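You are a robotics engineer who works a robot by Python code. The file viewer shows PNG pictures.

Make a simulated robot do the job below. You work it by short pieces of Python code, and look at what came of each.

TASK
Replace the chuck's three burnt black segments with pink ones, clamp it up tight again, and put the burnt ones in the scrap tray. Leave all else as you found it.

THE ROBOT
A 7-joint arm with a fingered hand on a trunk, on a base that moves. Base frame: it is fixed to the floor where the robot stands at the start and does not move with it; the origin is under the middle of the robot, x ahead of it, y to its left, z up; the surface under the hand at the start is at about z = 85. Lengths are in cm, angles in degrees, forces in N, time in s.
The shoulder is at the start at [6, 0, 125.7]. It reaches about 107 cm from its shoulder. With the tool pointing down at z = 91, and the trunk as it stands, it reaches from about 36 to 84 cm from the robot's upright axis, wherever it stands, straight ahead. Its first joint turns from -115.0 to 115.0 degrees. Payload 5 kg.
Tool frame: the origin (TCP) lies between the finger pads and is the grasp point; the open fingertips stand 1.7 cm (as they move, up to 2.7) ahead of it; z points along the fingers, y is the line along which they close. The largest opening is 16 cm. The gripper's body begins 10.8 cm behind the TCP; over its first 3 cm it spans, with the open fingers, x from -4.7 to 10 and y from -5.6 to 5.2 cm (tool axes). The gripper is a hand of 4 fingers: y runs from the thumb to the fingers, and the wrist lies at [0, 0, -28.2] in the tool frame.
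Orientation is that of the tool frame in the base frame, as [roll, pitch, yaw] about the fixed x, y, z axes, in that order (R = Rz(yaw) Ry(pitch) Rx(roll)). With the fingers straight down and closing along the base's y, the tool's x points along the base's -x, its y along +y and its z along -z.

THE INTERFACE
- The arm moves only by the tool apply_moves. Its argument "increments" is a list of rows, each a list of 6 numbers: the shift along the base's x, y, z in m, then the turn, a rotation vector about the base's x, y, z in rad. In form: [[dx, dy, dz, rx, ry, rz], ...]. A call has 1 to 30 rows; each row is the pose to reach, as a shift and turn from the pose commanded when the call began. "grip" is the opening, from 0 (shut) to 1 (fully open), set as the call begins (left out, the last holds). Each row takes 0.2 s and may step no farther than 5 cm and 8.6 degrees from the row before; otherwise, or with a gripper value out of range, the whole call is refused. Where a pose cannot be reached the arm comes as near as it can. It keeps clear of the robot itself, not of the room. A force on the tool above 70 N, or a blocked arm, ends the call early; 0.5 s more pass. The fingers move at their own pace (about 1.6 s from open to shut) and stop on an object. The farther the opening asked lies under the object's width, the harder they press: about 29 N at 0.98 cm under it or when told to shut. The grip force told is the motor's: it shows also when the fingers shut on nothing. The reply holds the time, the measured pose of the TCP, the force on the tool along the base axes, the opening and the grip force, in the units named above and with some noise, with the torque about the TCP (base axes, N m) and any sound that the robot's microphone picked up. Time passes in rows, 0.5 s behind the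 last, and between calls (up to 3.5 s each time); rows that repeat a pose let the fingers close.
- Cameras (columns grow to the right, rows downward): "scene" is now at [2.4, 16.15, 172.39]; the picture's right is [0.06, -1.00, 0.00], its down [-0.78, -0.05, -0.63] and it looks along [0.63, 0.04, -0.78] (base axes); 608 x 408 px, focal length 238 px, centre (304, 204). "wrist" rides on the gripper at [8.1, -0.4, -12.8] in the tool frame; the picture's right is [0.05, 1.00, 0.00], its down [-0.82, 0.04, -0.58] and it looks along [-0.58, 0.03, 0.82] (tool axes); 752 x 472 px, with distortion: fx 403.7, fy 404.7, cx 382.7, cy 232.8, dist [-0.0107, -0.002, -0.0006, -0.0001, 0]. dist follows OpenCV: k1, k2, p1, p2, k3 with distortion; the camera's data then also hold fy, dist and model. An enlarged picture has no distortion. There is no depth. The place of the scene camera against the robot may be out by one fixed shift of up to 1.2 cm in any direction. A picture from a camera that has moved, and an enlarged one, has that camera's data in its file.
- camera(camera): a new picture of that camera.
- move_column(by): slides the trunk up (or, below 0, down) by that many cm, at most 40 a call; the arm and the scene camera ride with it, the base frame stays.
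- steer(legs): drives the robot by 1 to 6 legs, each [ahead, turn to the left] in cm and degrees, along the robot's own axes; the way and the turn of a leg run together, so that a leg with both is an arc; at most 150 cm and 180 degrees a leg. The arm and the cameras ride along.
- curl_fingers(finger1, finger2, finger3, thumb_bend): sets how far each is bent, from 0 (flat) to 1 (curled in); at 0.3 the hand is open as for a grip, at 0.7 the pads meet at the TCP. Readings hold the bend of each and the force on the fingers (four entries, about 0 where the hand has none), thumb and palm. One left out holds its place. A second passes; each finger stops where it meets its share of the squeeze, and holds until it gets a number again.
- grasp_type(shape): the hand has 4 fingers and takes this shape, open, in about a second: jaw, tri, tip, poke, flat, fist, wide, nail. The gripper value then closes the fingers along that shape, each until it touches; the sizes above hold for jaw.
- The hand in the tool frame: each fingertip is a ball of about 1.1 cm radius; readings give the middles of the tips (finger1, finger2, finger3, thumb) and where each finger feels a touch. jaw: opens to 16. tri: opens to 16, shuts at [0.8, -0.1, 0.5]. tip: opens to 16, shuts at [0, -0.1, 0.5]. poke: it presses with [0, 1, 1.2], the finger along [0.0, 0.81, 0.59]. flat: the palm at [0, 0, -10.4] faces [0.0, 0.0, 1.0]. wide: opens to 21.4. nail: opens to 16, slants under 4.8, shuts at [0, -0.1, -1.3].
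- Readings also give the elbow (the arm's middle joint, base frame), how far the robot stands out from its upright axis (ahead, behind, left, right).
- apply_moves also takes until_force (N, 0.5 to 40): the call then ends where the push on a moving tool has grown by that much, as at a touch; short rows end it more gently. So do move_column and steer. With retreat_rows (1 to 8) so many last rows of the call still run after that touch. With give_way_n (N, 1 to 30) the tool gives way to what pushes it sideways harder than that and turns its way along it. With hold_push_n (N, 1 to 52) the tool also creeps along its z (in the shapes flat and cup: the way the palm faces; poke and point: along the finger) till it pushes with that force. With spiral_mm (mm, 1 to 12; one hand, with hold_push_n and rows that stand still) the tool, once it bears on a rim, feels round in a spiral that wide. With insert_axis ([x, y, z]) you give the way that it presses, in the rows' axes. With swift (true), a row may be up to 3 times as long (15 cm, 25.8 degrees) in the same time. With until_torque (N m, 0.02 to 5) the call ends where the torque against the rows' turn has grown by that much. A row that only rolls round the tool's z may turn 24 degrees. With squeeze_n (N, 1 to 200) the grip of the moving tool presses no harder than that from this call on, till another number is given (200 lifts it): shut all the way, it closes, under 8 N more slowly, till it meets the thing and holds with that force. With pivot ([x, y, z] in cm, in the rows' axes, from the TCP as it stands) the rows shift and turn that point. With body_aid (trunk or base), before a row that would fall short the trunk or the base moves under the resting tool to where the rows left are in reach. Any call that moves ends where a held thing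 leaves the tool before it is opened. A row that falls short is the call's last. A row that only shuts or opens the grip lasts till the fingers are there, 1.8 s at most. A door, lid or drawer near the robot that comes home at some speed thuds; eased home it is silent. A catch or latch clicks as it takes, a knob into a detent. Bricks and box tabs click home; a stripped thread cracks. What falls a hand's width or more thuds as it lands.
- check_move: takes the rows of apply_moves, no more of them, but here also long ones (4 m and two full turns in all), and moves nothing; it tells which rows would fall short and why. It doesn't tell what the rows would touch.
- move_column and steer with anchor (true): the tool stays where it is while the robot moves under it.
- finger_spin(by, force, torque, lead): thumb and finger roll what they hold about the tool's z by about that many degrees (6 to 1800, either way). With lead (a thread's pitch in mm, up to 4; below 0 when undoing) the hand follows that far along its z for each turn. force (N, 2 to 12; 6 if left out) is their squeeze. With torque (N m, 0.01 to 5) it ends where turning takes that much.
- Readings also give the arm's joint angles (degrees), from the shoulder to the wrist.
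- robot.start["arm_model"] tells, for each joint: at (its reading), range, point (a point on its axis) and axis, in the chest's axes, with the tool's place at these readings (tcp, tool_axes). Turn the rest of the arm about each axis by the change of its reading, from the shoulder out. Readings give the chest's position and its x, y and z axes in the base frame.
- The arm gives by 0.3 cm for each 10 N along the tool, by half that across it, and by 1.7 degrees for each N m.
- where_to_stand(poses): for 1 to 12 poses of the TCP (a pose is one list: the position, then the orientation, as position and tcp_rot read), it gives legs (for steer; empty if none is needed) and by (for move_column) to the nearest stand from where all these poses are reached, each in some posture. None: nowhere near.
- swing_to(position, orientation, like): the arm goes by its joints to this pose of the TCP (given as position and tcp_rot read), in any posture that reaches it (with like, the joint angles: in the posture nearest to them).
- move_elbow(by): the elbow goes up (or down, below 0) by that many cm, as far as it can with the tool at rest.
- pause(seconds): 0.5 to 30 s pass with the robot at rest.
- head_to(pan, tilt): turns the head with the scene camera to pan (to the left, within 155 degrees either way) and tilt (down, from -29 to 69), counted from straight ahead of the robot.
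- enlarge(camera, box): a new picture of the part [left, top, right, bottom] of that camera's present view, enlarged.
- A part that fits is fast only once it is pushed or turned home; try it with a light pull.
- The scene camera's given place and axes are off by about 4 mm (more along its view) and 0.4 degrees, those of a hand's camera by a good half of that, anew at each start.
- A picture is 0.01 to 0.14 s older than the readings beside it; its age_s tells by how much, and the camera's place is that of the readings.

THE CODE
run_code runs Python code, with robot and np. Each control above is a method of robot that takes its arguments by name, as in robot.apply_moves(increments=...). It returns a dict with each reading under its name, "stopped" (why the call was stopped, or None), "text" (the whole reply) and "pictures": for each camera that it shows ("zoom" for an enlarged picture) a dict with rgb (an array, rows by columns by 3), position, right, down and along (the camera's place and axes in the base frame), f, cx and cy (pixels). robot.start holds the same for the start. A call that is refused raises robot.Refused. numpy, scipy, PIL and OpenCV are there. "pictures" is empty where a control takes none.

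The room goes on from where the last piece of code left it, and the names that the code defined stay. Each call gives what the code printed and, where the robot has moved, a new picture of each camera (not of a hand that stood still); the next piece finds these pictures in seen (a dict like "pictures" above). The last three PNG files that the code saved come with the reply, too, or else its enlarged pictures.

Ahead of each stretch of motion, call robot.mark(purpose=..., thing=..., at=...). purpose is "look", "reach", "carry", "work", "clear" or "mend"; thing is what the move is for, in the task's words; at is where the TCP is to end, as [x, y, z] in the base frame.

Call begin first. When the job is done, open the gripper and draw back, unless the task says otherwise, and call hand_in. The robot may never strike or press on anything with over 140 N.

Request:
begin()

```text
The code runs in /workdir/runs/start0.
clock: 0.0
position: [35.72, -17.81, 104.47]
tcp_rot: [180.0, 0.0, -179.9]
ft_force: [0.6, 0.6, 0.6]
wrist_torque: [0.0, 0.03, 0.01]
opening: 15.98
finger_force: 0.1
shape: jaw
bend: [0.3, 0.3, 0.3, 0.3]
finger forces: [0.1, 0.0, 0.1, 0.0, 0.0, 0.1]
fingertips: [[2.95, 9.04, 0.66], [-0.02, 8.97, 0.69], [-2.92, 8.98, 0.72], [0.06, -9.25, 0.42]]
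joint angles: [20.6, 8.8, -10.9, 138.1, -6.9, 38.6, -133.9]
elbow: [14.77, -4.2, 163.21]
trunk travel left (down, up): [-86.6, 12.4]
robot x, y, heading: [0.41, 0.02, 0.0]
stands out: [42.3, 30.2, 34.5, 34.5]
chest position: [-0.03, 0.06, 125.61]
chest axes: [[1.0, 0.0, 0.0], [0.0, 1.0, 0.0], [0.0, 0.0, 1.0]]
head pan, tilt: [3.4, 51.2]
at 0 s; pictures: scene, wrist
```

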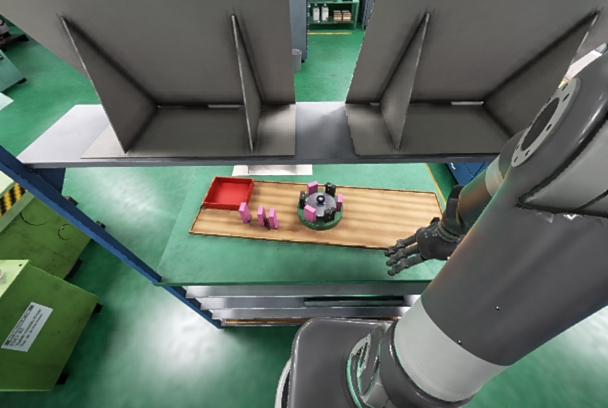

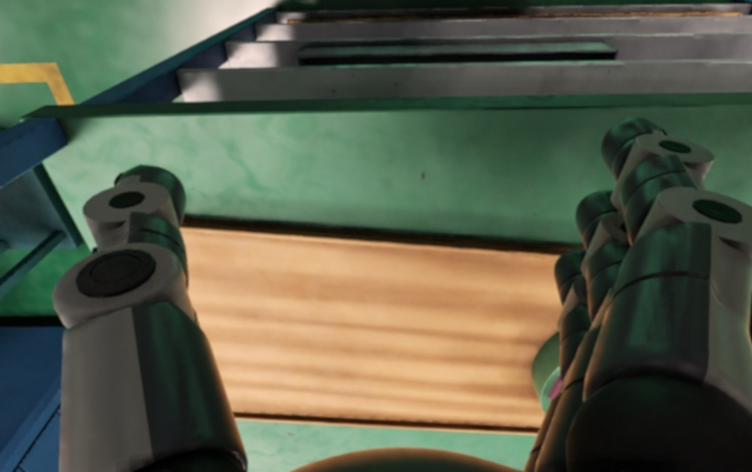

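```python
print(robot.start.keys())
for k,v in robot.start.items():
    if k not in('pictures','text'): print(k,v)
for k,p in robot.start['pictures'].items():
    print(k,{a:b for a,b in p.items() if a!='rgb'})
z1=robot.enlarge(camera='scene',box=[280,170,360,240])
z2=robot.enlarge(camera='scene',box=[195,165,295,240])
z3=robot.enlarge(camera='scene',box=[160,130,460,310])
print(z1['text'])
print({a:b for a,b in z1['pictures']['zoom'].items() if a!='rgb'})
```

```text
dict_keys(['stopped', 'text', 'clock', 'position', 'tcp_rot', 'ft_force', 'wrist_torque', 'opening', 'finger_force', 'shape', 'bend', 'finger forces', 'fingertips', 'joint angles', 'elbow', 'trunk travel left (down, up)', 'robot x, y, heading', 'stands out', 'chest position', 'chest axes', 'head pan, tilt', 'pictures', 'arm_model'])
stopped None
clock 0.0
position [35.72, -17.81, 104.47]
tcp_rot [180.0, 0.0, -179.9]
ft_force [0.6, 0.6, 0.6]
wrist_torque [0.0, 0.03, 0.01]
opening 15.98
finger_force 0.1
shape jaw
bend [0.3, 0.3, 0.3, 0.3]
finger forces [0.1, 0.0, 0.1, 0.0, 0.0, 0.1]
fingertips [[2.95, 9.04, 0.66], [-0.02, 8.97, 0.69], [-2.92, 8.98, 0.72], [0.06, -9.25, 0.42]]
joint angles [20.6, 8.8, -10.9, 138.1, -6.9, 38.6, -133.9]
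elbow [14.77, -4.2, 163.21]
trunk travel left (down, up) [-86.6, 12.4]
robot x, y, heading [0.41, 0.02, 0.0]
stands out [42.3, 30.2, 34.5, 34.5]
chest position [-0.03, 0.06, 125.61]
chest axes [[1.0, 0.0, 0.0], [0.0, 1.0, 0.0], [0.0, 0.0, 1.0]]
head pan, tilt [3.4, 51.2]
arm_model {'at': [20.64, 8.8, -10.94, 138.12, -6.92, 38.62, -133.92], 'range': [[-112.0, 112.0], [-18.0, 155.0], [-147.0, 147.0], [2.0, 147.0], [-164.0, 164.0], [-164.0, 164.0], [-172.0, 172.0]], 'point': [[6.0, 0.0, -9.99], [6.0, 0.0, 0.01], [7.66, -0.63, 11.48], [14.86, -4.14, 37.65], [23.44, -9.67, 29.29], [35.6, -17.87, 6.95], [35.59, -17.87, -0.05]], 'axis': [[0.0, 0.0, -1.0], [0.3525, 0.9358, 0.0], [0.1431, -0.0539, 0.9882], [0.5216, 0.8527, -0.029], [0.4549, -0.3067, -0.8361], [0.6006, 0.6237, -0.5003], [-0.0001, 0.0, -1.0]], 'slides': [False, False, False, False, False, False, False], 'tcp': [35.59, -17.87, -21.23], 'tool_axes': [[-1.0, 0.0, 0.0001], [0.0, 1.0, 0.0], [-0.0001, 0.0, -1.0]]}
scene {'position': array([  2.4 ,  16.15, 172.39]), 'right': array([ 0.0587, -0.9983,  0.    ]), 'down': array([-0.7784, -0.0458, -0.6261]), 'along': array([ 0.6251,  0.0368, -0.7797]), 'f': 237.5, 'cx': 304.0, 'cy': 204.0, 'age_s': 0.02}
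wrist {'position': array([ 27.37, -18.22, 117.23]), 'right': array([-5.180e-02,  9.987e-01, -9.000e-04]), 'down': array([0.8151, 0.0428, 0.5778]), 'along': array([ 0.5771,  0.0293, -0.8162]), 'f': 403.7, 'cx': 382.7, 'cy': 232.8, 'fy': 404.7, 'dist': array([-0.0107, -0.002 , -0.0006, -0.0001,  0.    ]), 'model': 'radial', 'age_s': 0.028}
5.83 times; it has an f, cx and cy of its own
{'position': array([  2.4 ,  16.15, 172.39]), 'right': array([ 0.0587, -0.9983,  0.    ]), 'down': array([-0.7784, -0.0458, -0.6261]), 'along': array([ 0.6251,  0.0368, -0.7797]), 'f': 1384.5, 'cx': 210.7, 'cy': 198.2, 'age_s': 0.02}
at 0 s; pictures: 002_zoom.png, 003_zoom.png, 004_zoom.png
```

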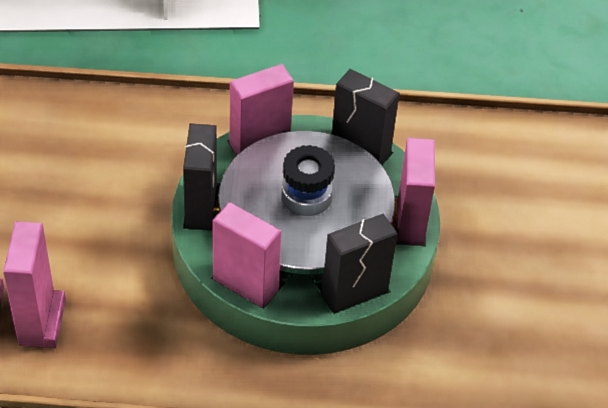

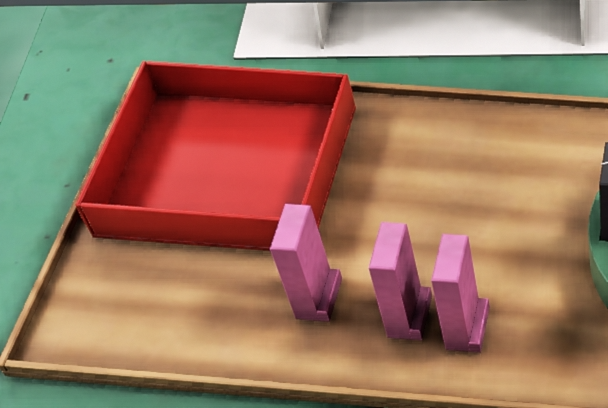

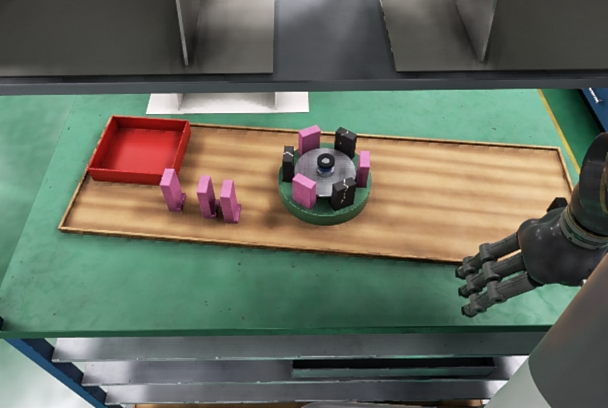

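```python
import cv2
from PIL import Image
def ray(p,u,v):
    if 'dist' in p and p.get('dist') is not None:
        K=np.array([[p['f'],0,p['cx']],[0,p.get('fy',p['f']),p['cy']],[0,0,1]])
        x,y=cv2.undistortPoints(np.array([[[u,v]]],float),K,np.array(p['dist'],float))[0,0]
    else:
        x=(u-p['cx'])/p['f']; y=(v-p['cy'])/p.get('fy',p['f'])
    d=np.array(p['along'])+x*np.array(p['right'])+y*np.array(p['down'])
    return np.array(p['position'],float),d/np.linalg.norm(d)
def atz(p,u,v,z):
    o,d=ray(p,u,v); return o+d*(z-o[2])/d[2]
def proj(p,P):
    P=np.atleast_2d(np.array(P,float))-p['position']
    c=np.stack([P@p['right'],P@p['down'],P@p['along']],1)
    x=c[:,0]/c[:,2];y=c[:,1]/c[:,2]
    if p.get('dist') is not None:
        k1,k2,p1,p2,k3=p['dist']; r2=x*x+y*y; f=1+k1*r2+k2*r2*r2+k3*r2**3
        x,y=x*f+2*p1*x*y+p2*(r2+2*x*x), y*f+p1*(r2+2*y*y)+2*p2*x*y
    return np.stack([p['cx']+p['f']*x,p['cy']+p.get('fy',p['f'])*y],1)
def tri(obs):
    A=np.zeros((3,3));b=np.zeros(3)
    for p,u,v in obs:
        o,d=ray(p,u,v);M=np.eye(3)-np.outer(d,d);A+=M;b+=M@o
    X=np.linalg.solve(A,b)
    return X,[np.round(proj(p,X)[0]-[u,v],1) for p,u,v in obs]
def crop(p,box,s,name):
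    im=Image.fromarray(p['rgb']).crop(box); im=im.resize((int(im.width*s),int(im.height*s)),Image.BICUBIC); im.save(name)
np.set_printoptions(precision=2,suppress=True)
S0=robot.start['pictures']['scene'];W0=robot.start['pictures']['wrist']
Z1=z1['pictures']['zoom'];Z2=z2['pictures']['zoom'];Z3=z3['pictures']['zoom']
crop(Z1,(160,50,460,370),3,'a.png')
crop(Z2,(250,180,520,370),4,'b.png')
z4=robot.enlarge(camera='scene',box=[300,180,340,215]);Z4=z4['pictures']['zoom']
Image.fromarray(Z4['rgb']).save('c.png')
for n,(u,v) in dict(bl=(59,230),br=(575,270),tr=(560,148),tl=(112,117)).items(): print(n,atz(Z3,u,v,86))
print('chuck',atz(Z1,306,250,85),atz(Z1,306,350,86))
print('table front',atz(Z3,10,330,85),atz(Z3,540,330,85))
print(atz(W0,100,110,85),atz(W0,700,100,85))
print(atz(W0,200,222,86),atz(W0,560,250,86))
for z in [110,120,130,140]: print(z,atz(S0,300,165,z),atz(S0,300,157,z),atz(S0,30,170,z))
```

```text
bl [53.11 68.05 86.  ]
br [ 50.04 -37.13  86.  ]
tr [ 82.67 -43.5   86.  ]
tl [86.69 66.72 86.  ]
chuck [67.69 12.49 85.  ] [57.78 12.39 86.  ]
table front [32.07 69.89 85.  ] [ 37.8  -27.56  85.  ]
[ 39.23 -40.56  85.  ] [35.89  7.59 85.  ]
[ 49.12 -34.18  86.  ] [50.6   0.35 86.  ]
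110 [ 71.71  21.78 110.  ] [ 76.43  22.11 110.  ] [ 62.87 124.2  110.  ]
120 [ 60.6   20.88 120.  ] [ 64.56  21.16 120.  ] [ 53.18 106.88 120.  ]
130 [ 49.49  19.98 130.  ] [ 52.7  20.2 130. ] [ 43.48  89.56 130.  ]
140 [ 38.38  19.08 140.  ] [ 40.83  19.25 140.  ] [ 33.79  72.24 140.  ]
at 0 s; pictures: a.png, b.png, c.png
```

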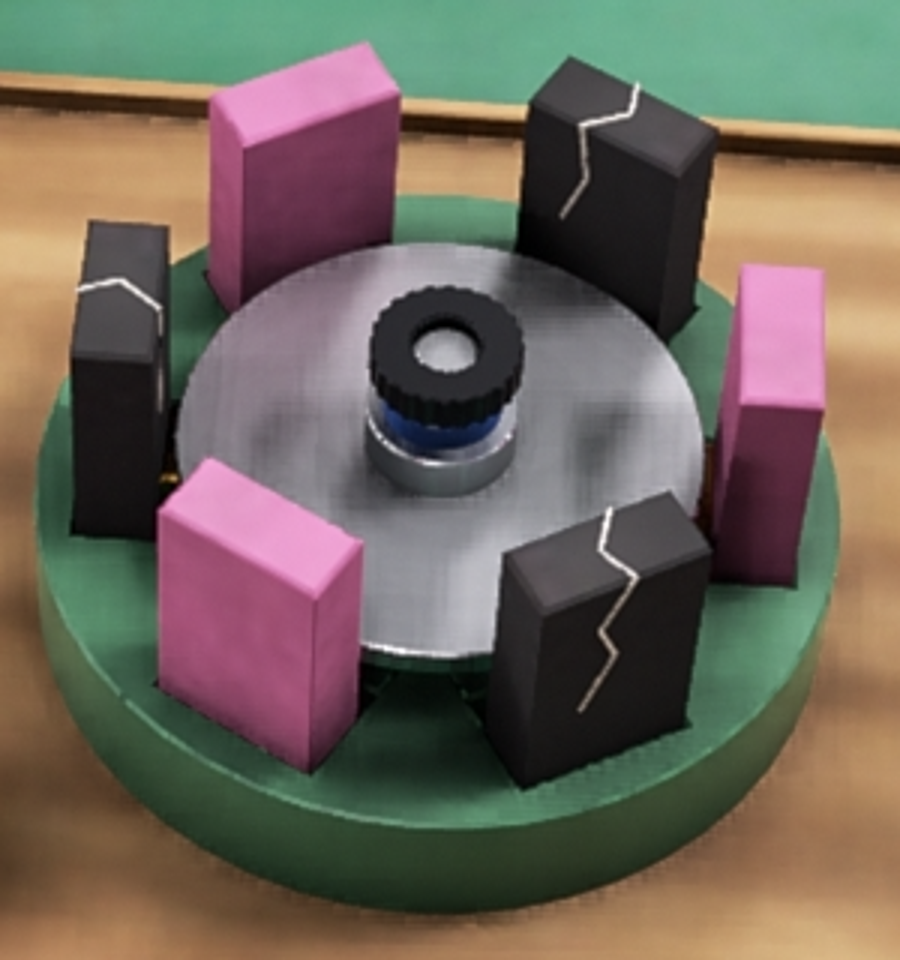

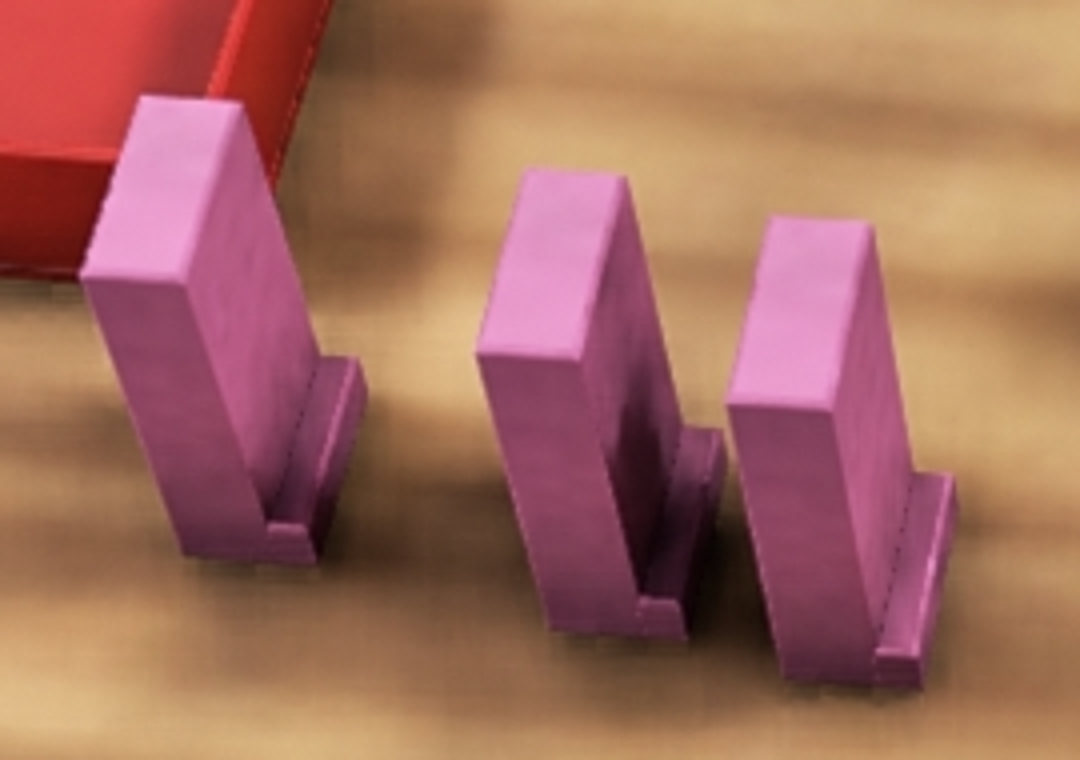

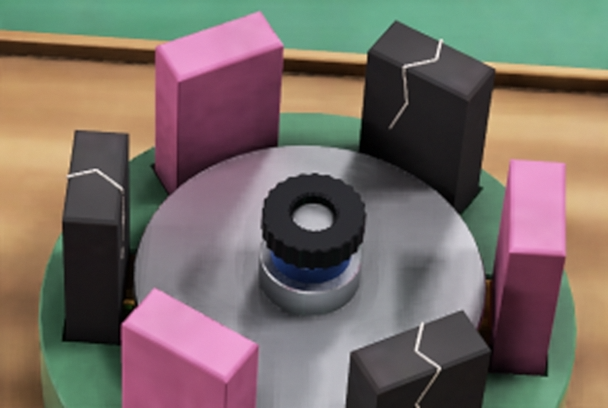

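```python
za=robot.enlarge(camera='scene',box=[0,90,240,340]);ZA=za['pictures']['zoom']
zb=robot.enlarge(camera='scene',box=[400,60,608,260]);ZB=zb['pictures']['zoom']
zc=robot.enlarge(camera='scene',box=[0,120,100,200]);ZC=zc['pictures']['zoom']
r=robot.check_move(increments=[[0.31,0.30,0.0,0,0,0]]);print(r)
```

```text
{'stopped': None, 'text': 'every row is in reach\nfingertips at the last pose, as now bent (base frame): [[63.6, 21.1, 103.8], [66.6, 21.1, 103.8], [69.6, 21.1, 103.8], [66.6, 2.9, 104.1]]', 'every row is in reach': '', 'fingertips at the last pose, as now bent (base frame)': [[63.6, 21.1, 103.8], [66.6, 21.1, 103.8], [69.6, 21.1, 103.8], [66.6, 2.9, 104.1]], 'pictures': {}}
at 0 s; pictures: scene, wrist, 006_zoom.png, 007_zoom.png, 008_zoom.png
```

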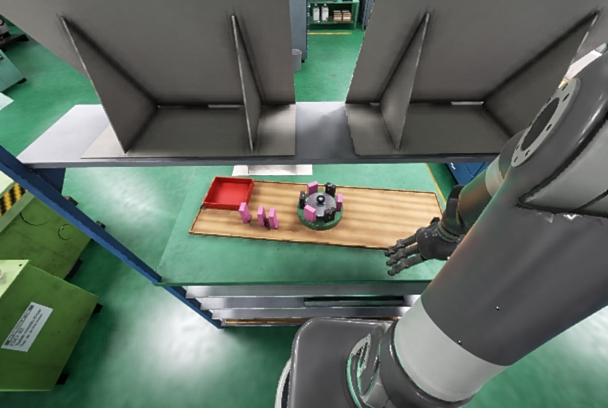

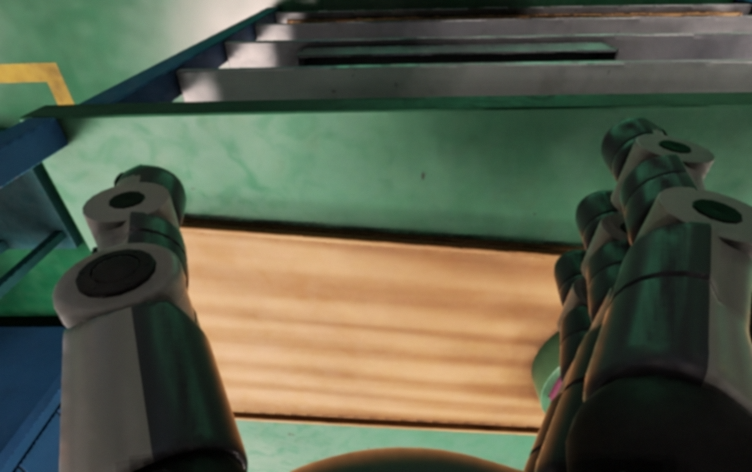

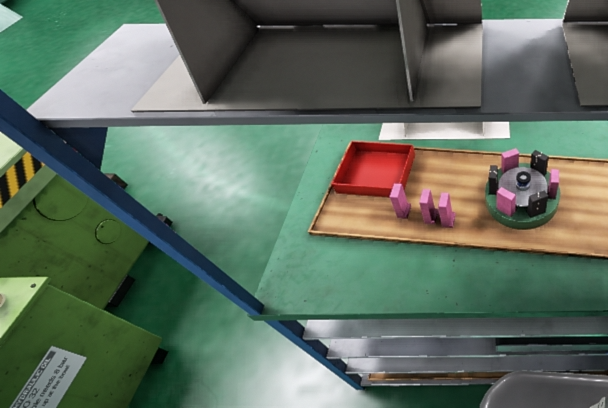

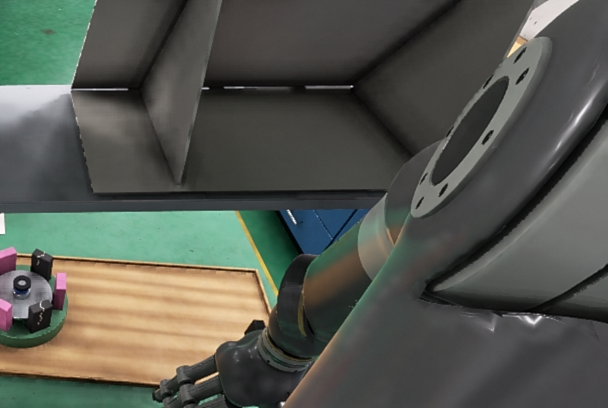

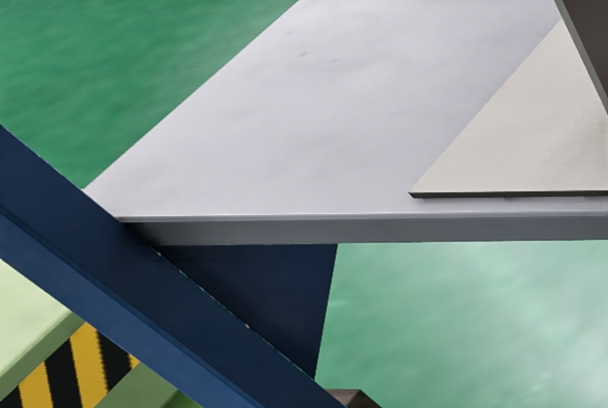

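```python
foot=atz(ZA,263,305,84);print(foot, atz(ZA,249,316,84))
def atxy(p,u,v,xy):
    o,d=ray(p,u,v); t=(np.array(xy[:2])-o[:2])@d[:2]/(d[:2]@d[:2]); return o+t*d
print(atxy(ZC,118,217,foot),atxy(ZC,160,246,foot))
zt=atxy(ZC,118,217,foot)[2]
for u,v in [(75,104),(320,102),(320,156),(490,153)]: print(atz(S0,u,v,zt))
from scipy.spatial.transform import Rotation as Rot
AM=robot.start['arm_model']
def fk(q):
    pts=[np.array(p,float) for p in AM['point']]; ax=[np.array(a,float) for a in AM['axis']]
    tcp=np.array(AM['tcp'],float); R=np.array(AM['tool_axes']).T
    for i in range(7):
        Ri=Rot.from_rotvec(ax[i]/np.linalg.norm(ax[i])*np.radians(q[i]-AM['at'][i])).as_matrix()
        for j in range(i+1,7):
            pts[j]=pts[i]+Ri@(pts[j]-pts[i]); ax[j]=Ri@ax[j]
        tcp=pts[i]+Ri@(tcp-pts[i]); R=Ri@R
    return np.array(pts),tcp,R
print(fk([0,0,0,0,0,0,0]))
```

```text
[34.31 72.81 84.  ] [31.58 74.89 84.  ]
[ 34.36  72.78 141.4 ] [ 34.49  72.71 139.8 ]
[ 56.21  77.31 141.4 ]
[ 60.84  15.5  141.4 ]
[ 39.71  15.14 141.4 ]
[ 42.65 -19.16 141.4 ]
(array([[ 6.  ,  0.  , -9.99],
       [ 6.  ,  0.  ,  0.01],
       [ 6.  , -0.  , 11.62],
       [ 9.95, -0.  , 38.7 ],
       [ 6.  ,  0.  , 51.29],
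       [ 5.99, -0.  , 78.01],
       [ 6.  , -0.01, 85.01]]), array([  6.  ,  -0.01, 106.19]), array([[ 0., -1.,  0.],
       [ 1.,  0.,  0.],
       [-0.,  0.,  1.]]))
at 0 s; pictures: none, as the robot has not moved
```

```python
def show(r,keys=('stopped','position','tcp_rot','ft_force','wrist_torque','opening','finger_force','finger forces','fingertips','joint angles','elbow','chest position')):
    for k in keys:
        if k in r: print(k,r[k])
robot.mark(purpose='reach',thing="chuck's clamp nut",at=[35.7,-17.8,104.5])
r=robot.move_column(by=-28,anchor=True);print(r['text'])
```

```text
clock: 4.7
position: [35.71, -17.79, 104.51]
tcp_rot: [180.0, 0.0, -179.9]
ft_force: [-0.7, -0.5, -0.1]
wrist_torque: [-0.05, 0.01, 0.02]
opening: 15.98
finger_force: 0.0
shape: jaw
bend: [0.3, 0.3, 0.3, 0.3]
finger forces: [0.0, 0.1, 0.0, 0.0, 0.0, 0.0]
fingertips: [[3.02, 8.97, 0.57], [0.03, 9.02, 0.57], [-2.92, 9.02, 0.55], [0.06, -9.25, 0.42]]
joint angles: [19.3, -13.1, -9.8, 114.3, -30.5, 94.0, -146.6]
elbow: [0.96, 0.92, 136.48]
trunk travel left (down, up): [-58.6, 40.4]
robot x, y, heading: [0.41, 0.02, 0.0]
stands out: [42.2, 30.2, 34.5, 34.5]
chest position: [0.07, -0.07, 98.1]
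chest axes: [[1.0, 0.0, 0.0], [0.0, 1.0, 0.0], [0.0, 0.0, 1.0]]
head pan, tilt: [3.4, 51.2]
at 5 s; pictures: scene, wrist
```

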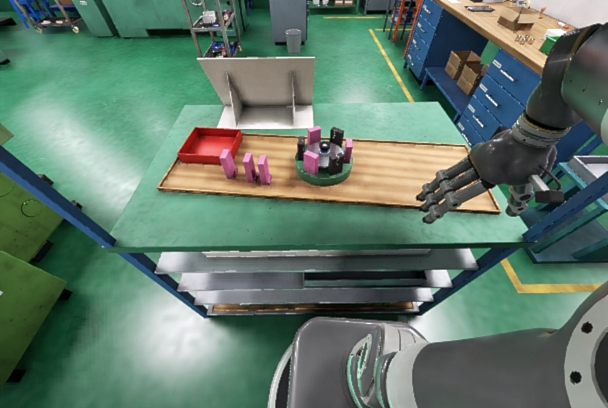

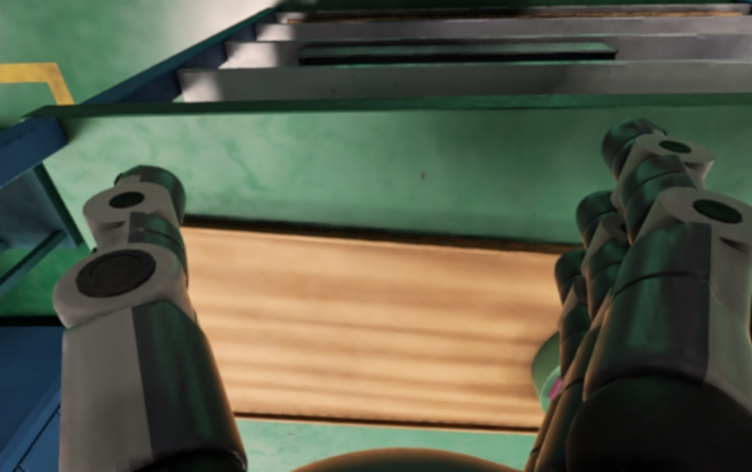

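```python
S1=seen['scene'];print({a:b for a,b in S1.items() if a!='rgb'})
def zoom(cam,box,name=None,s=1):
    p=robot.enlarge(camera=cam,box=box)['pictures']['zoom']
    if name: crop(p,(0,0,p['rgb'].shape[1],p['rgb'].shape[0]),s,name)
    return p
Y1=zoom('scene',[274,120,375,188],'a.png',2)
Y2=zoom('scene',[175,122,276,190],'b.png',2)
crop(Z1,(0,0,608,408),2,'c.png')
```

```text
{'position': array([  2.41,  16.15, 144.68]), 'right': array([ 0.06, -1.  ,  0.  ]), 'down': array([-0.78, -0.05, -0.63]), 'along': array([ 0.62,  0.04, -0.78]), 'f': 237.5, 'cx': 304.0, 'cy': 204.0, 'age_s': 0.033}
at 5 s; pictures: a.png, b.png, c.png
```

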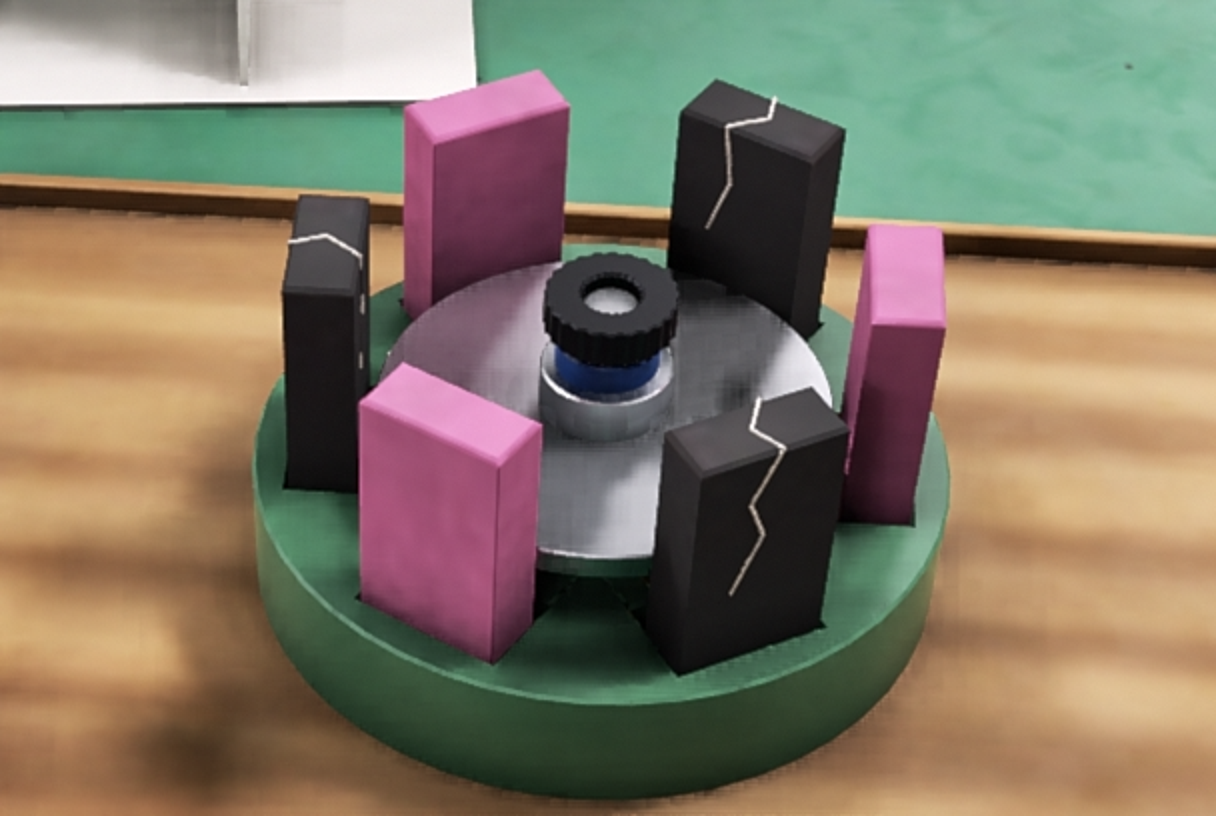

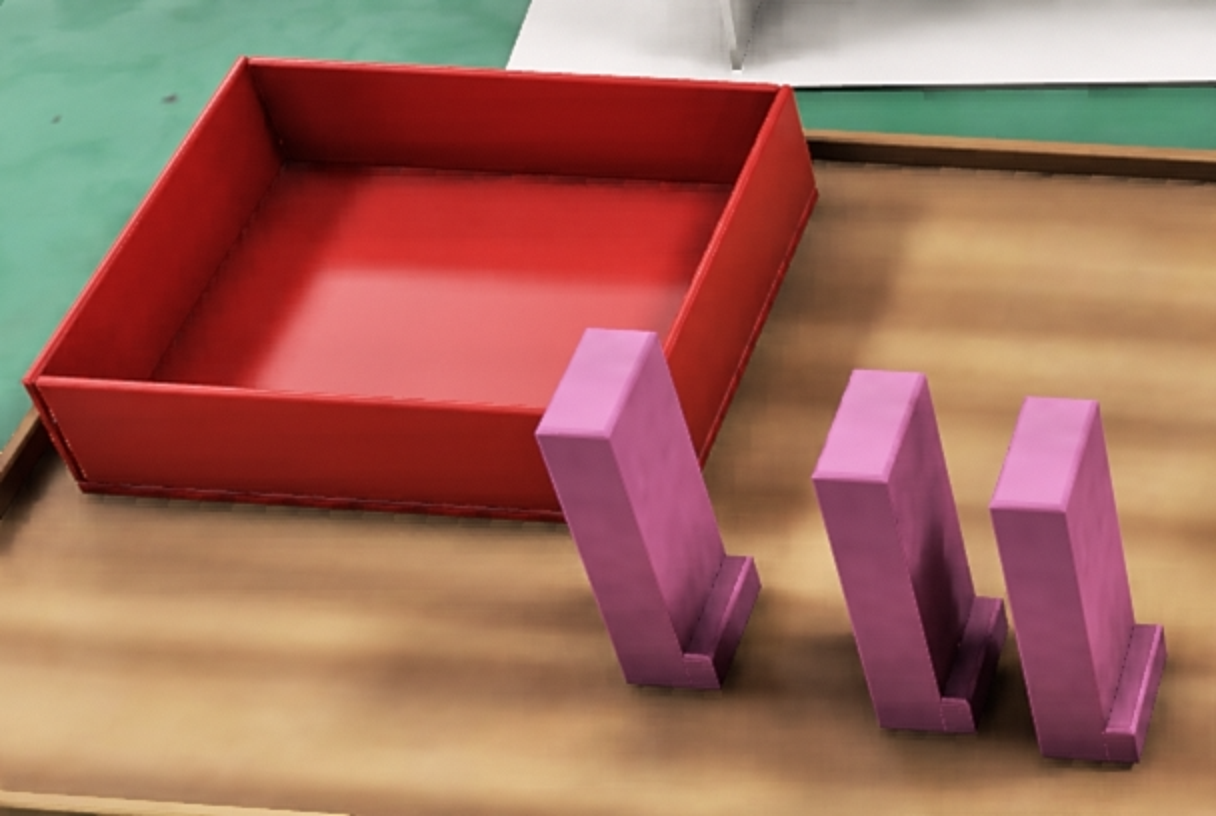

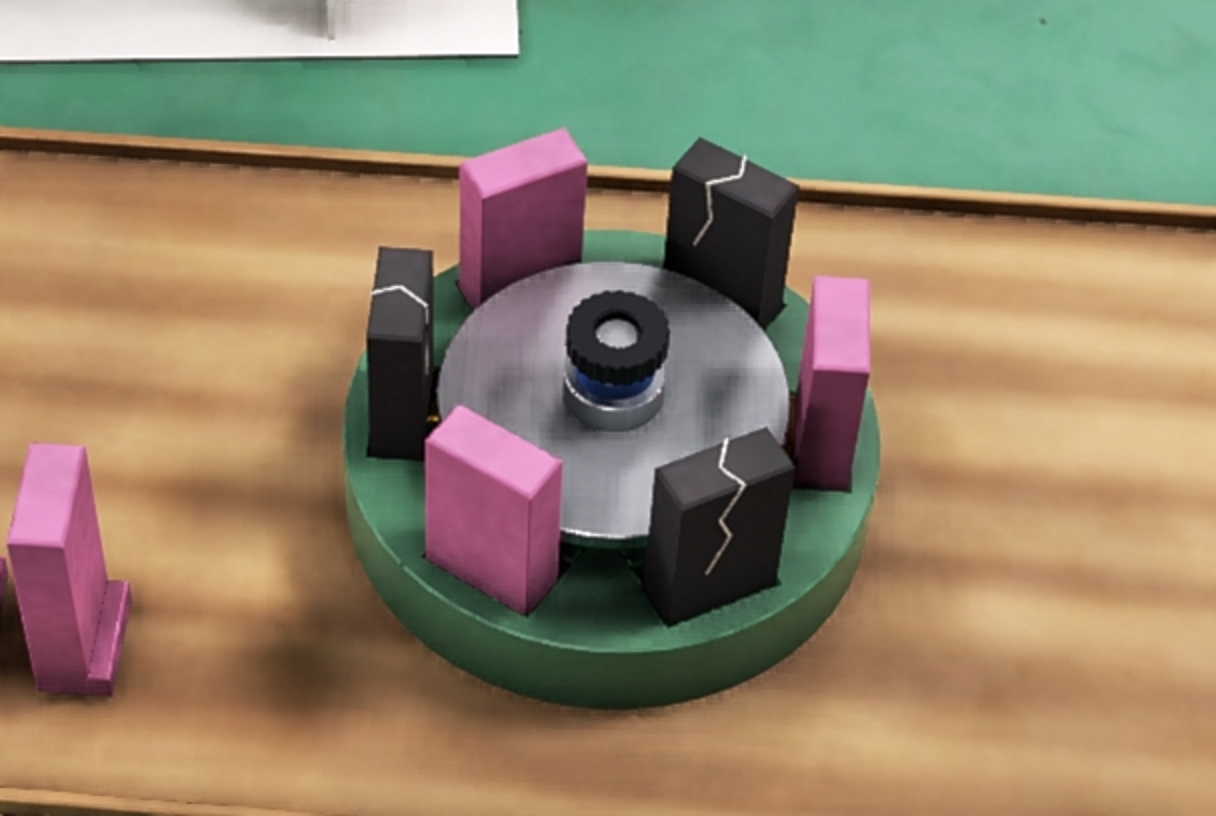

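```python
def T(n,a,b,pa=None,pb=None):
    X,e=tri([(pa or Y1,a[0]/2,a[1]/2),(pb or Z1,b[0]/2,b[1]/2)]);print(n,X,e);return X
T('nut top',(611,290),(618,328))
T('Lblack top nl',(283,291),(368,337))
T('Lblack top fl',(299,196),(379,248))
T('Lblack top fr',(369,198),(433,250))
T('Lblack bot nl',(284,487),(367,456))
T('Fpink top n',(499,467),(529,497))
T('Fpink top l',(360,404),(427,437))
T('Fpink top f',(406,364),(460,406))
T('Fpink top r',(542,425),(562,461))
T('Fpink bot n',(493,662),(528,613))
T('Fblack top l',(664,434),(655,469))
T('Fblack top f',(811,387),(767,428))
T('Fblack top r',(849,428),(795,465))
T('Fblack bot n',(680,674),(669,625))
T('Fblack bot r',(826,626),(780,582))
T('Rpink top nr',(945,327),(870,371))
T('Rpink top fr',(943,228),(869,280))
T('Rpink bot nr',(915,524),(852,491))
T('Bblack top f',(716,79),(699,138))
T('Bblack top r',(845,128),(798,184))
T('Bpink top f',(540,70),(566,128))
T('Bpink top l',(405,106),(460,167))
T('sp3 top nl',(990,506),(8,542),Y2,Z1)
T('sp3 top fr',(1099,401),(84,446),Y2,Z1)
T('sp3 bot nl',(1041,756),(38,690),Y2,Z1)
T('sp3 bot nr',(1138,763),(111,694),Y2,Z1)
T('sp3 toe fr',(1163,626),(128,582),Y2,Z1)
def Z2c(u,v): return ((250+u/4)*2,(180+v/4)*2)
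T('sp1 top nl',(536,433),Z2c(82,276),Y2,Z2)
T('sp1 top fr',(656,332),Z2c(241,101),Y2,Z2)
T('sp1 bot nr',(720,689),Z2c(317,563),Y2,Z2)
T('sp2 top nl',(813,477),Z2c(477,353),Y2,Z2)
T('sp2 top fr',(924,373),Z2c(625,176),Y2,Z2)
T('sp2 bot nr',(975,732),Z2c(687,638),Y2,Z2)
T('tray fl',(243,58),(286,124),Y2,Z2)
T('tray fr',(791,86),(698,148),Y2,Z2)
T('tray nl',(25,383),(156,414),Y2,Z2)
T('tray nl bot',(81,492),(186,472),Y2,Z2)
```

```text
nut top [67.5  12.97 95.67] [array([2.2, 0.1]), array([-1.7, -0.2])]
Lblack top nl [65.81 21.91 96.53] [array([ 2.1, -0.1]), array([-1.7, -0.1])]
Lblack top fl [70.05 21.8  96.58] [array([ 1.8, -0.1]), array([-1.5, -0.1])]
Lblack top fr [70.07 19.82 96.57] [array([ 2. , -0.1]), array([-1.6, -0.1])]
Lblack bot nl [65.67 22.03 89.73] [array([ 1.7, -0.1]), array([-1.5, -0.1])]
Fpink top n [59.24 15.89 96.25] [array([1.5, 0. ]), array([-1.3, -0.2])]
Fpink top l [61.79 19.57 96.05] [array([ 2.3, -0.1]), array([-1.8, -0.1])]
Fpink top f [62.79 18.45 96.62] [array([ 1.7, -0. ]), array([-1.4, -0.1])]
Fpink top r [60.69 14.81 96.48] [array([1.7, 0. ]), array([-1.4, -0.2])]
Fpink bot n [59.1  15.75 89.44] [array([2.2, 0. ]), array([-1.8, -0.2])]
Fblack top l [60.58 11.62 96.42] [array([2.2, 0.1]), array([-1.7, -0.3])]
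Fblack top f [62.48  7.77 96.6 ] [array([2.4, 0.2]), array([-1.9, -0.4])]
Fblack top r [60.98  6.83 96.51] [array([2.5, 0.3]), array([-2. , -0.4])]
Fblack bot n [58.81 10.65 89.55] [array([1.8, 0.1]), array([-1.5, -0.3])]
Fblack bot r [60.94  6.6  89.55] [array([1.4, 0.2]), array([-1.2, -0.3])]
Rpink top nr [65.4   4.05 96.43] [array([2.2, 0.3]), array([-1.8, -0.4])]
Rpink top fr [69.5   3.9  96.65] [array([1.4, 0.1]), array([-1.2, -0.3])]
Rpink bot nr [65.14  3.87 89.7 ] [array([1.9, 0.3]), array([-1.5, -0.4])]
Bblack top f [76.23 10.04 96.71] [array([1.4, 0. ]), array([-1.2, -0.2])]
Bblack top r [74.2   6.36 96.58] [array([1.6, 0.1]), array([-1.4, -0.3])]
Bpink top f [76.56 15.14 96.61] [array([2.2, 0. ]), array([-1.8, -0.2])]
Bpink top l [73.88 19.02 97.03] [array([ 1.7, -0.1]), array([-1.4, -0.1])]
sp3 top nl [57.04 33.69 95.18] [array([ 2.2, -0.5]), array([-1.8,  0.2])]
sp3 top fr [61.44 31.63 95.06] [array([ 1.2, -0.2]), array([-1.,  0.])]
sp3 bot nl [57.03 33.67 85.83] [array([ 2.1, -0.5]), array([-1.7,  0.2])]
sp3 bot nr [57.28 31.01 85.44] [array([ 1.7, -0.3]), array([-1.4,  0.1])]
sp3 toe fr [61.34 30.75 86.9 ] [array([ 1.3, -0.2]), array([-1.2,  0. ])]
sp1 top nl [59.17 46.19 95.18] [array([ 1.7, -0.6]), array([-1.3,  0.3])]
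sp1 top fr [63.6  44.15 95.08] [array([ 1.7, -0.5]), array([-1.3,  0.2])]
sp1 bot nr [59.26 43.47 85.7 ] [array([ 1.6, -0.5]), array([-1.3,  0.3])]
sp2 top nl [57.77 38.46 95.27] [array([ 1.9, -0.5]), array([-1.4,  0.2])]
sp2 top fr [62.08 36.41 95.27] [array([ 1.7, -0.4]), array([-1.3,  0.2])]
sp2 bot nr [57.79 35.71 85.9 ] [array([ 1.7, -0.4]), array([-1.4,  0.2])]
tray fl [83.34 64.56 89.88] [array([ 0.4, -0.2]), array([-0.5,  0. ])]
tray fr [82.9  45.83 89.87] [array([ 2.5, -0.6]), array([-2. ,  0.3])]
tray nl [66.   64.73 90.39] [array([ 1.8, -0.8]), array([-1.4,  0.5])]
tray nl bot [66.76 65.34 85.48] [array([ 1.9, -0.8]), array([-1.5,  0.5])]
at 5 s; pictures: none, as the robot has not moved
```

```python
def Rm(rpy): return Rot.from_euler('xyz',rpy,degrees=True)
def Rdown(yaw): return Rm([180,0,180+yaw])
CMD={'p':np.array([35.71,-17.8,104.5]),'R':Rdown(0.1)}
LAST={}
def rows_to(wps,step=4.0,ang=7.0,hold=0,ease=True):
    """wps: list of (pos,Rotation); rows relative to the commanded pose"""
    p0,R0=CMD['p'],CMD['R']
    P=[p0]+[np.array(w[0],float) for w in wps]; RR=[R0]
    for w in wps: RR.append(w[1] if w[1] is not None else RR[-1])
    out=[]
    for i in range(len(wps)):
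        st=wps[i][2] if len(wps[i])>2 else step
        d=P[i+1]-P[i]; rv=(RR[i+1]*RR[i].inv()).as_rotvec()
        n=max(1,int(np.ceil(max(np.linalg.norm(d)/st,np.degrees(np.linalg.norm(rv))/ang)-1e-6)))
        for k in range(1,n+1):
            p=P[i]+d*k/n; R=Rot.from_rotvec(rv*k/n)*RR[i]
            out.append(list((p-p0)/100)+list((R*R0.inv()).as_rotvec()))
    out+= [out[-1]]*hold
    return [[float(x) for x in r_] for r_ in out],P[-1],RR[-1]
def go(wps,step=4.0,ang=7.0,hold=0,quiet=False,**kw):
    rows,p,R=rows_to(wps,step,ang,hold)
    r=robot.apply_moves(increments=rows,**kw)
    LAST['r']=r
    if r['stopped'] or 'hold_push_n' in kw or 'give_way_n' in kw:
        CMD['p']=np.array(r['position']);CMD['R']=Rm(r['tcp_rot']) if ('give_way_n' in kw) else R
    else:
        CMD['p']=p;CMD['R']=R
    if not quiet: show(r)
    return r
robot.mark(purpose='reach',thing="chuck's clamp nut",at=[67.5,13,96])
r=robot.grasp_type(shape='tip');show(r)
r=go([([48,-5,102],Rdown(0))],grip=0.45)
```

```text
stopped None
position [35.71, -17.79, 104.47]
tcp_rot [180.0, 0.0, -179.9]
ft_force [-0.3, -0.3, -0.5]
wrist_torque [0.0, 0.0, 0.0]
opening 15.98
finger_force 0.0
finger forces [0.1, 0.1, 0.0, 0.0, 0.0, 0.0]
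fingertips [[3.01, 12.09, -1.22], [0.03, 9.02, 0.57], [-3.03, 12.09, -1.16], [-0.03, -9.31, 0.47]]
joint angles [19.3, -13.1, -9.9, 114.3, -30.5, 94.0, -146.6]
elbow [0.96, 0.92, 136.48]
chest position [0.07, -0.07, 98.09]
stopped None
position [48.17, -5.05, 101.88]
tcp_rot [-179.9, -0.2, 179.8]
ft_force [-0.6, -0.9, 0.2]
wrist_torque [0.04, -0.06, 0.01]
opening 8.77
finger_force 0.0
finger forces [0.0, 0.0, 0.1, 0.1, 0.1, 0.0]
fingertips [[3.01, 12.55, -1.54], [0.0, 4.92, 0.64], [-3.03, 12.47, -1.45], [0.02, -6.04, 0.49]]
joint angles [9.6, -0.6, 2.9, 106.1, -26.3, 89.0, -122.8]
elbow [9.62, -0.25, 136.64]
chest position [0.04, -0.08, 98.09]
at 7 s; pictures: scene, wrist
```

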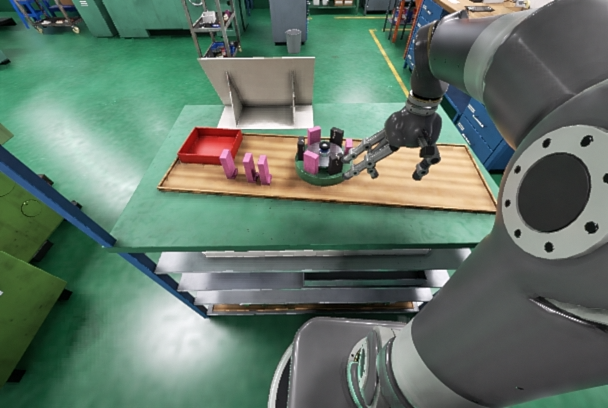

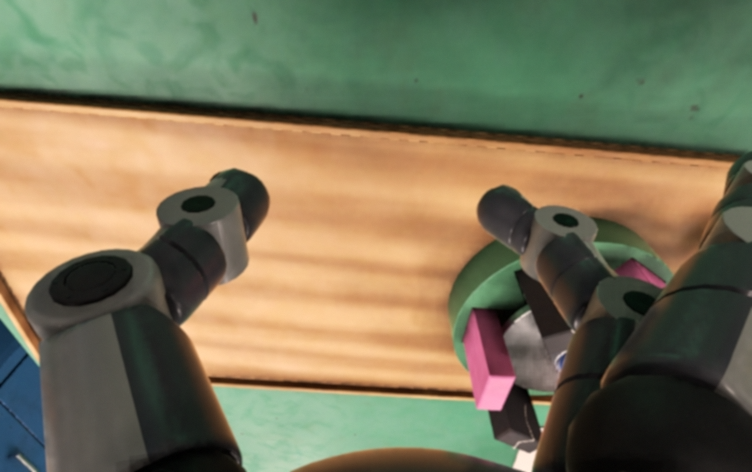

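```python
r=go([([62.5,11.5,101.5],Rdown(0))])
W1=robot.camera(camera='wrist')['pictures']['wrist'];crop(W1,(0,0,752,472),2,'a.png')
print({a:b for a,b in W1.items() if a!='rgb'})
W1z=zoom('wrist',[260,130,510,340],'b.png',1.6)
```

```text
stopped None
position [62.28, 11.46, 101.48]
tcp_rot [-179.9, -0.2, 179.9]
ft_force [-0.6, -0.1, 0.3]
wrist_torque [0.0, -0.04, 0.01]
opening 7.24
finger_force 0.2
finger forces [0.0, 0.1, 0.0, 0.0, 0.0, 0.1]
fingertips [[2.98, 12.35, -1.35], [0.01, 4.62, 0.58], [-3.01, 12.32, -1.43], [0.03, -4.84, 0.35]]
joint angles [-4.0, 22.2, 10.6, 77.9, -33.4, 96.5, -104.7]
elbow [24.06, 2.0, 132.18]
chest position [0.04, -0.08, 98.1]
{'position': array([ 54.09,  11.28, 114.34]), 'right': array([-0.05,  1.  , -0.  ]), 'down': array([0.82, 0.04, 0.58]), 'along': array([ 0.57,  0.03, -0.82]), 'f': 403.7, 'cx': 382.7, 'cy': 232.8, 'fy': 404.7, 'dist': array([-0.01, -0.  , -0.  , -0.  ,  0.  ]), 'model': 'radial', 'age_s': 0.037}
at 9 s; pictures: scene, wrist, a.png, b.png
```

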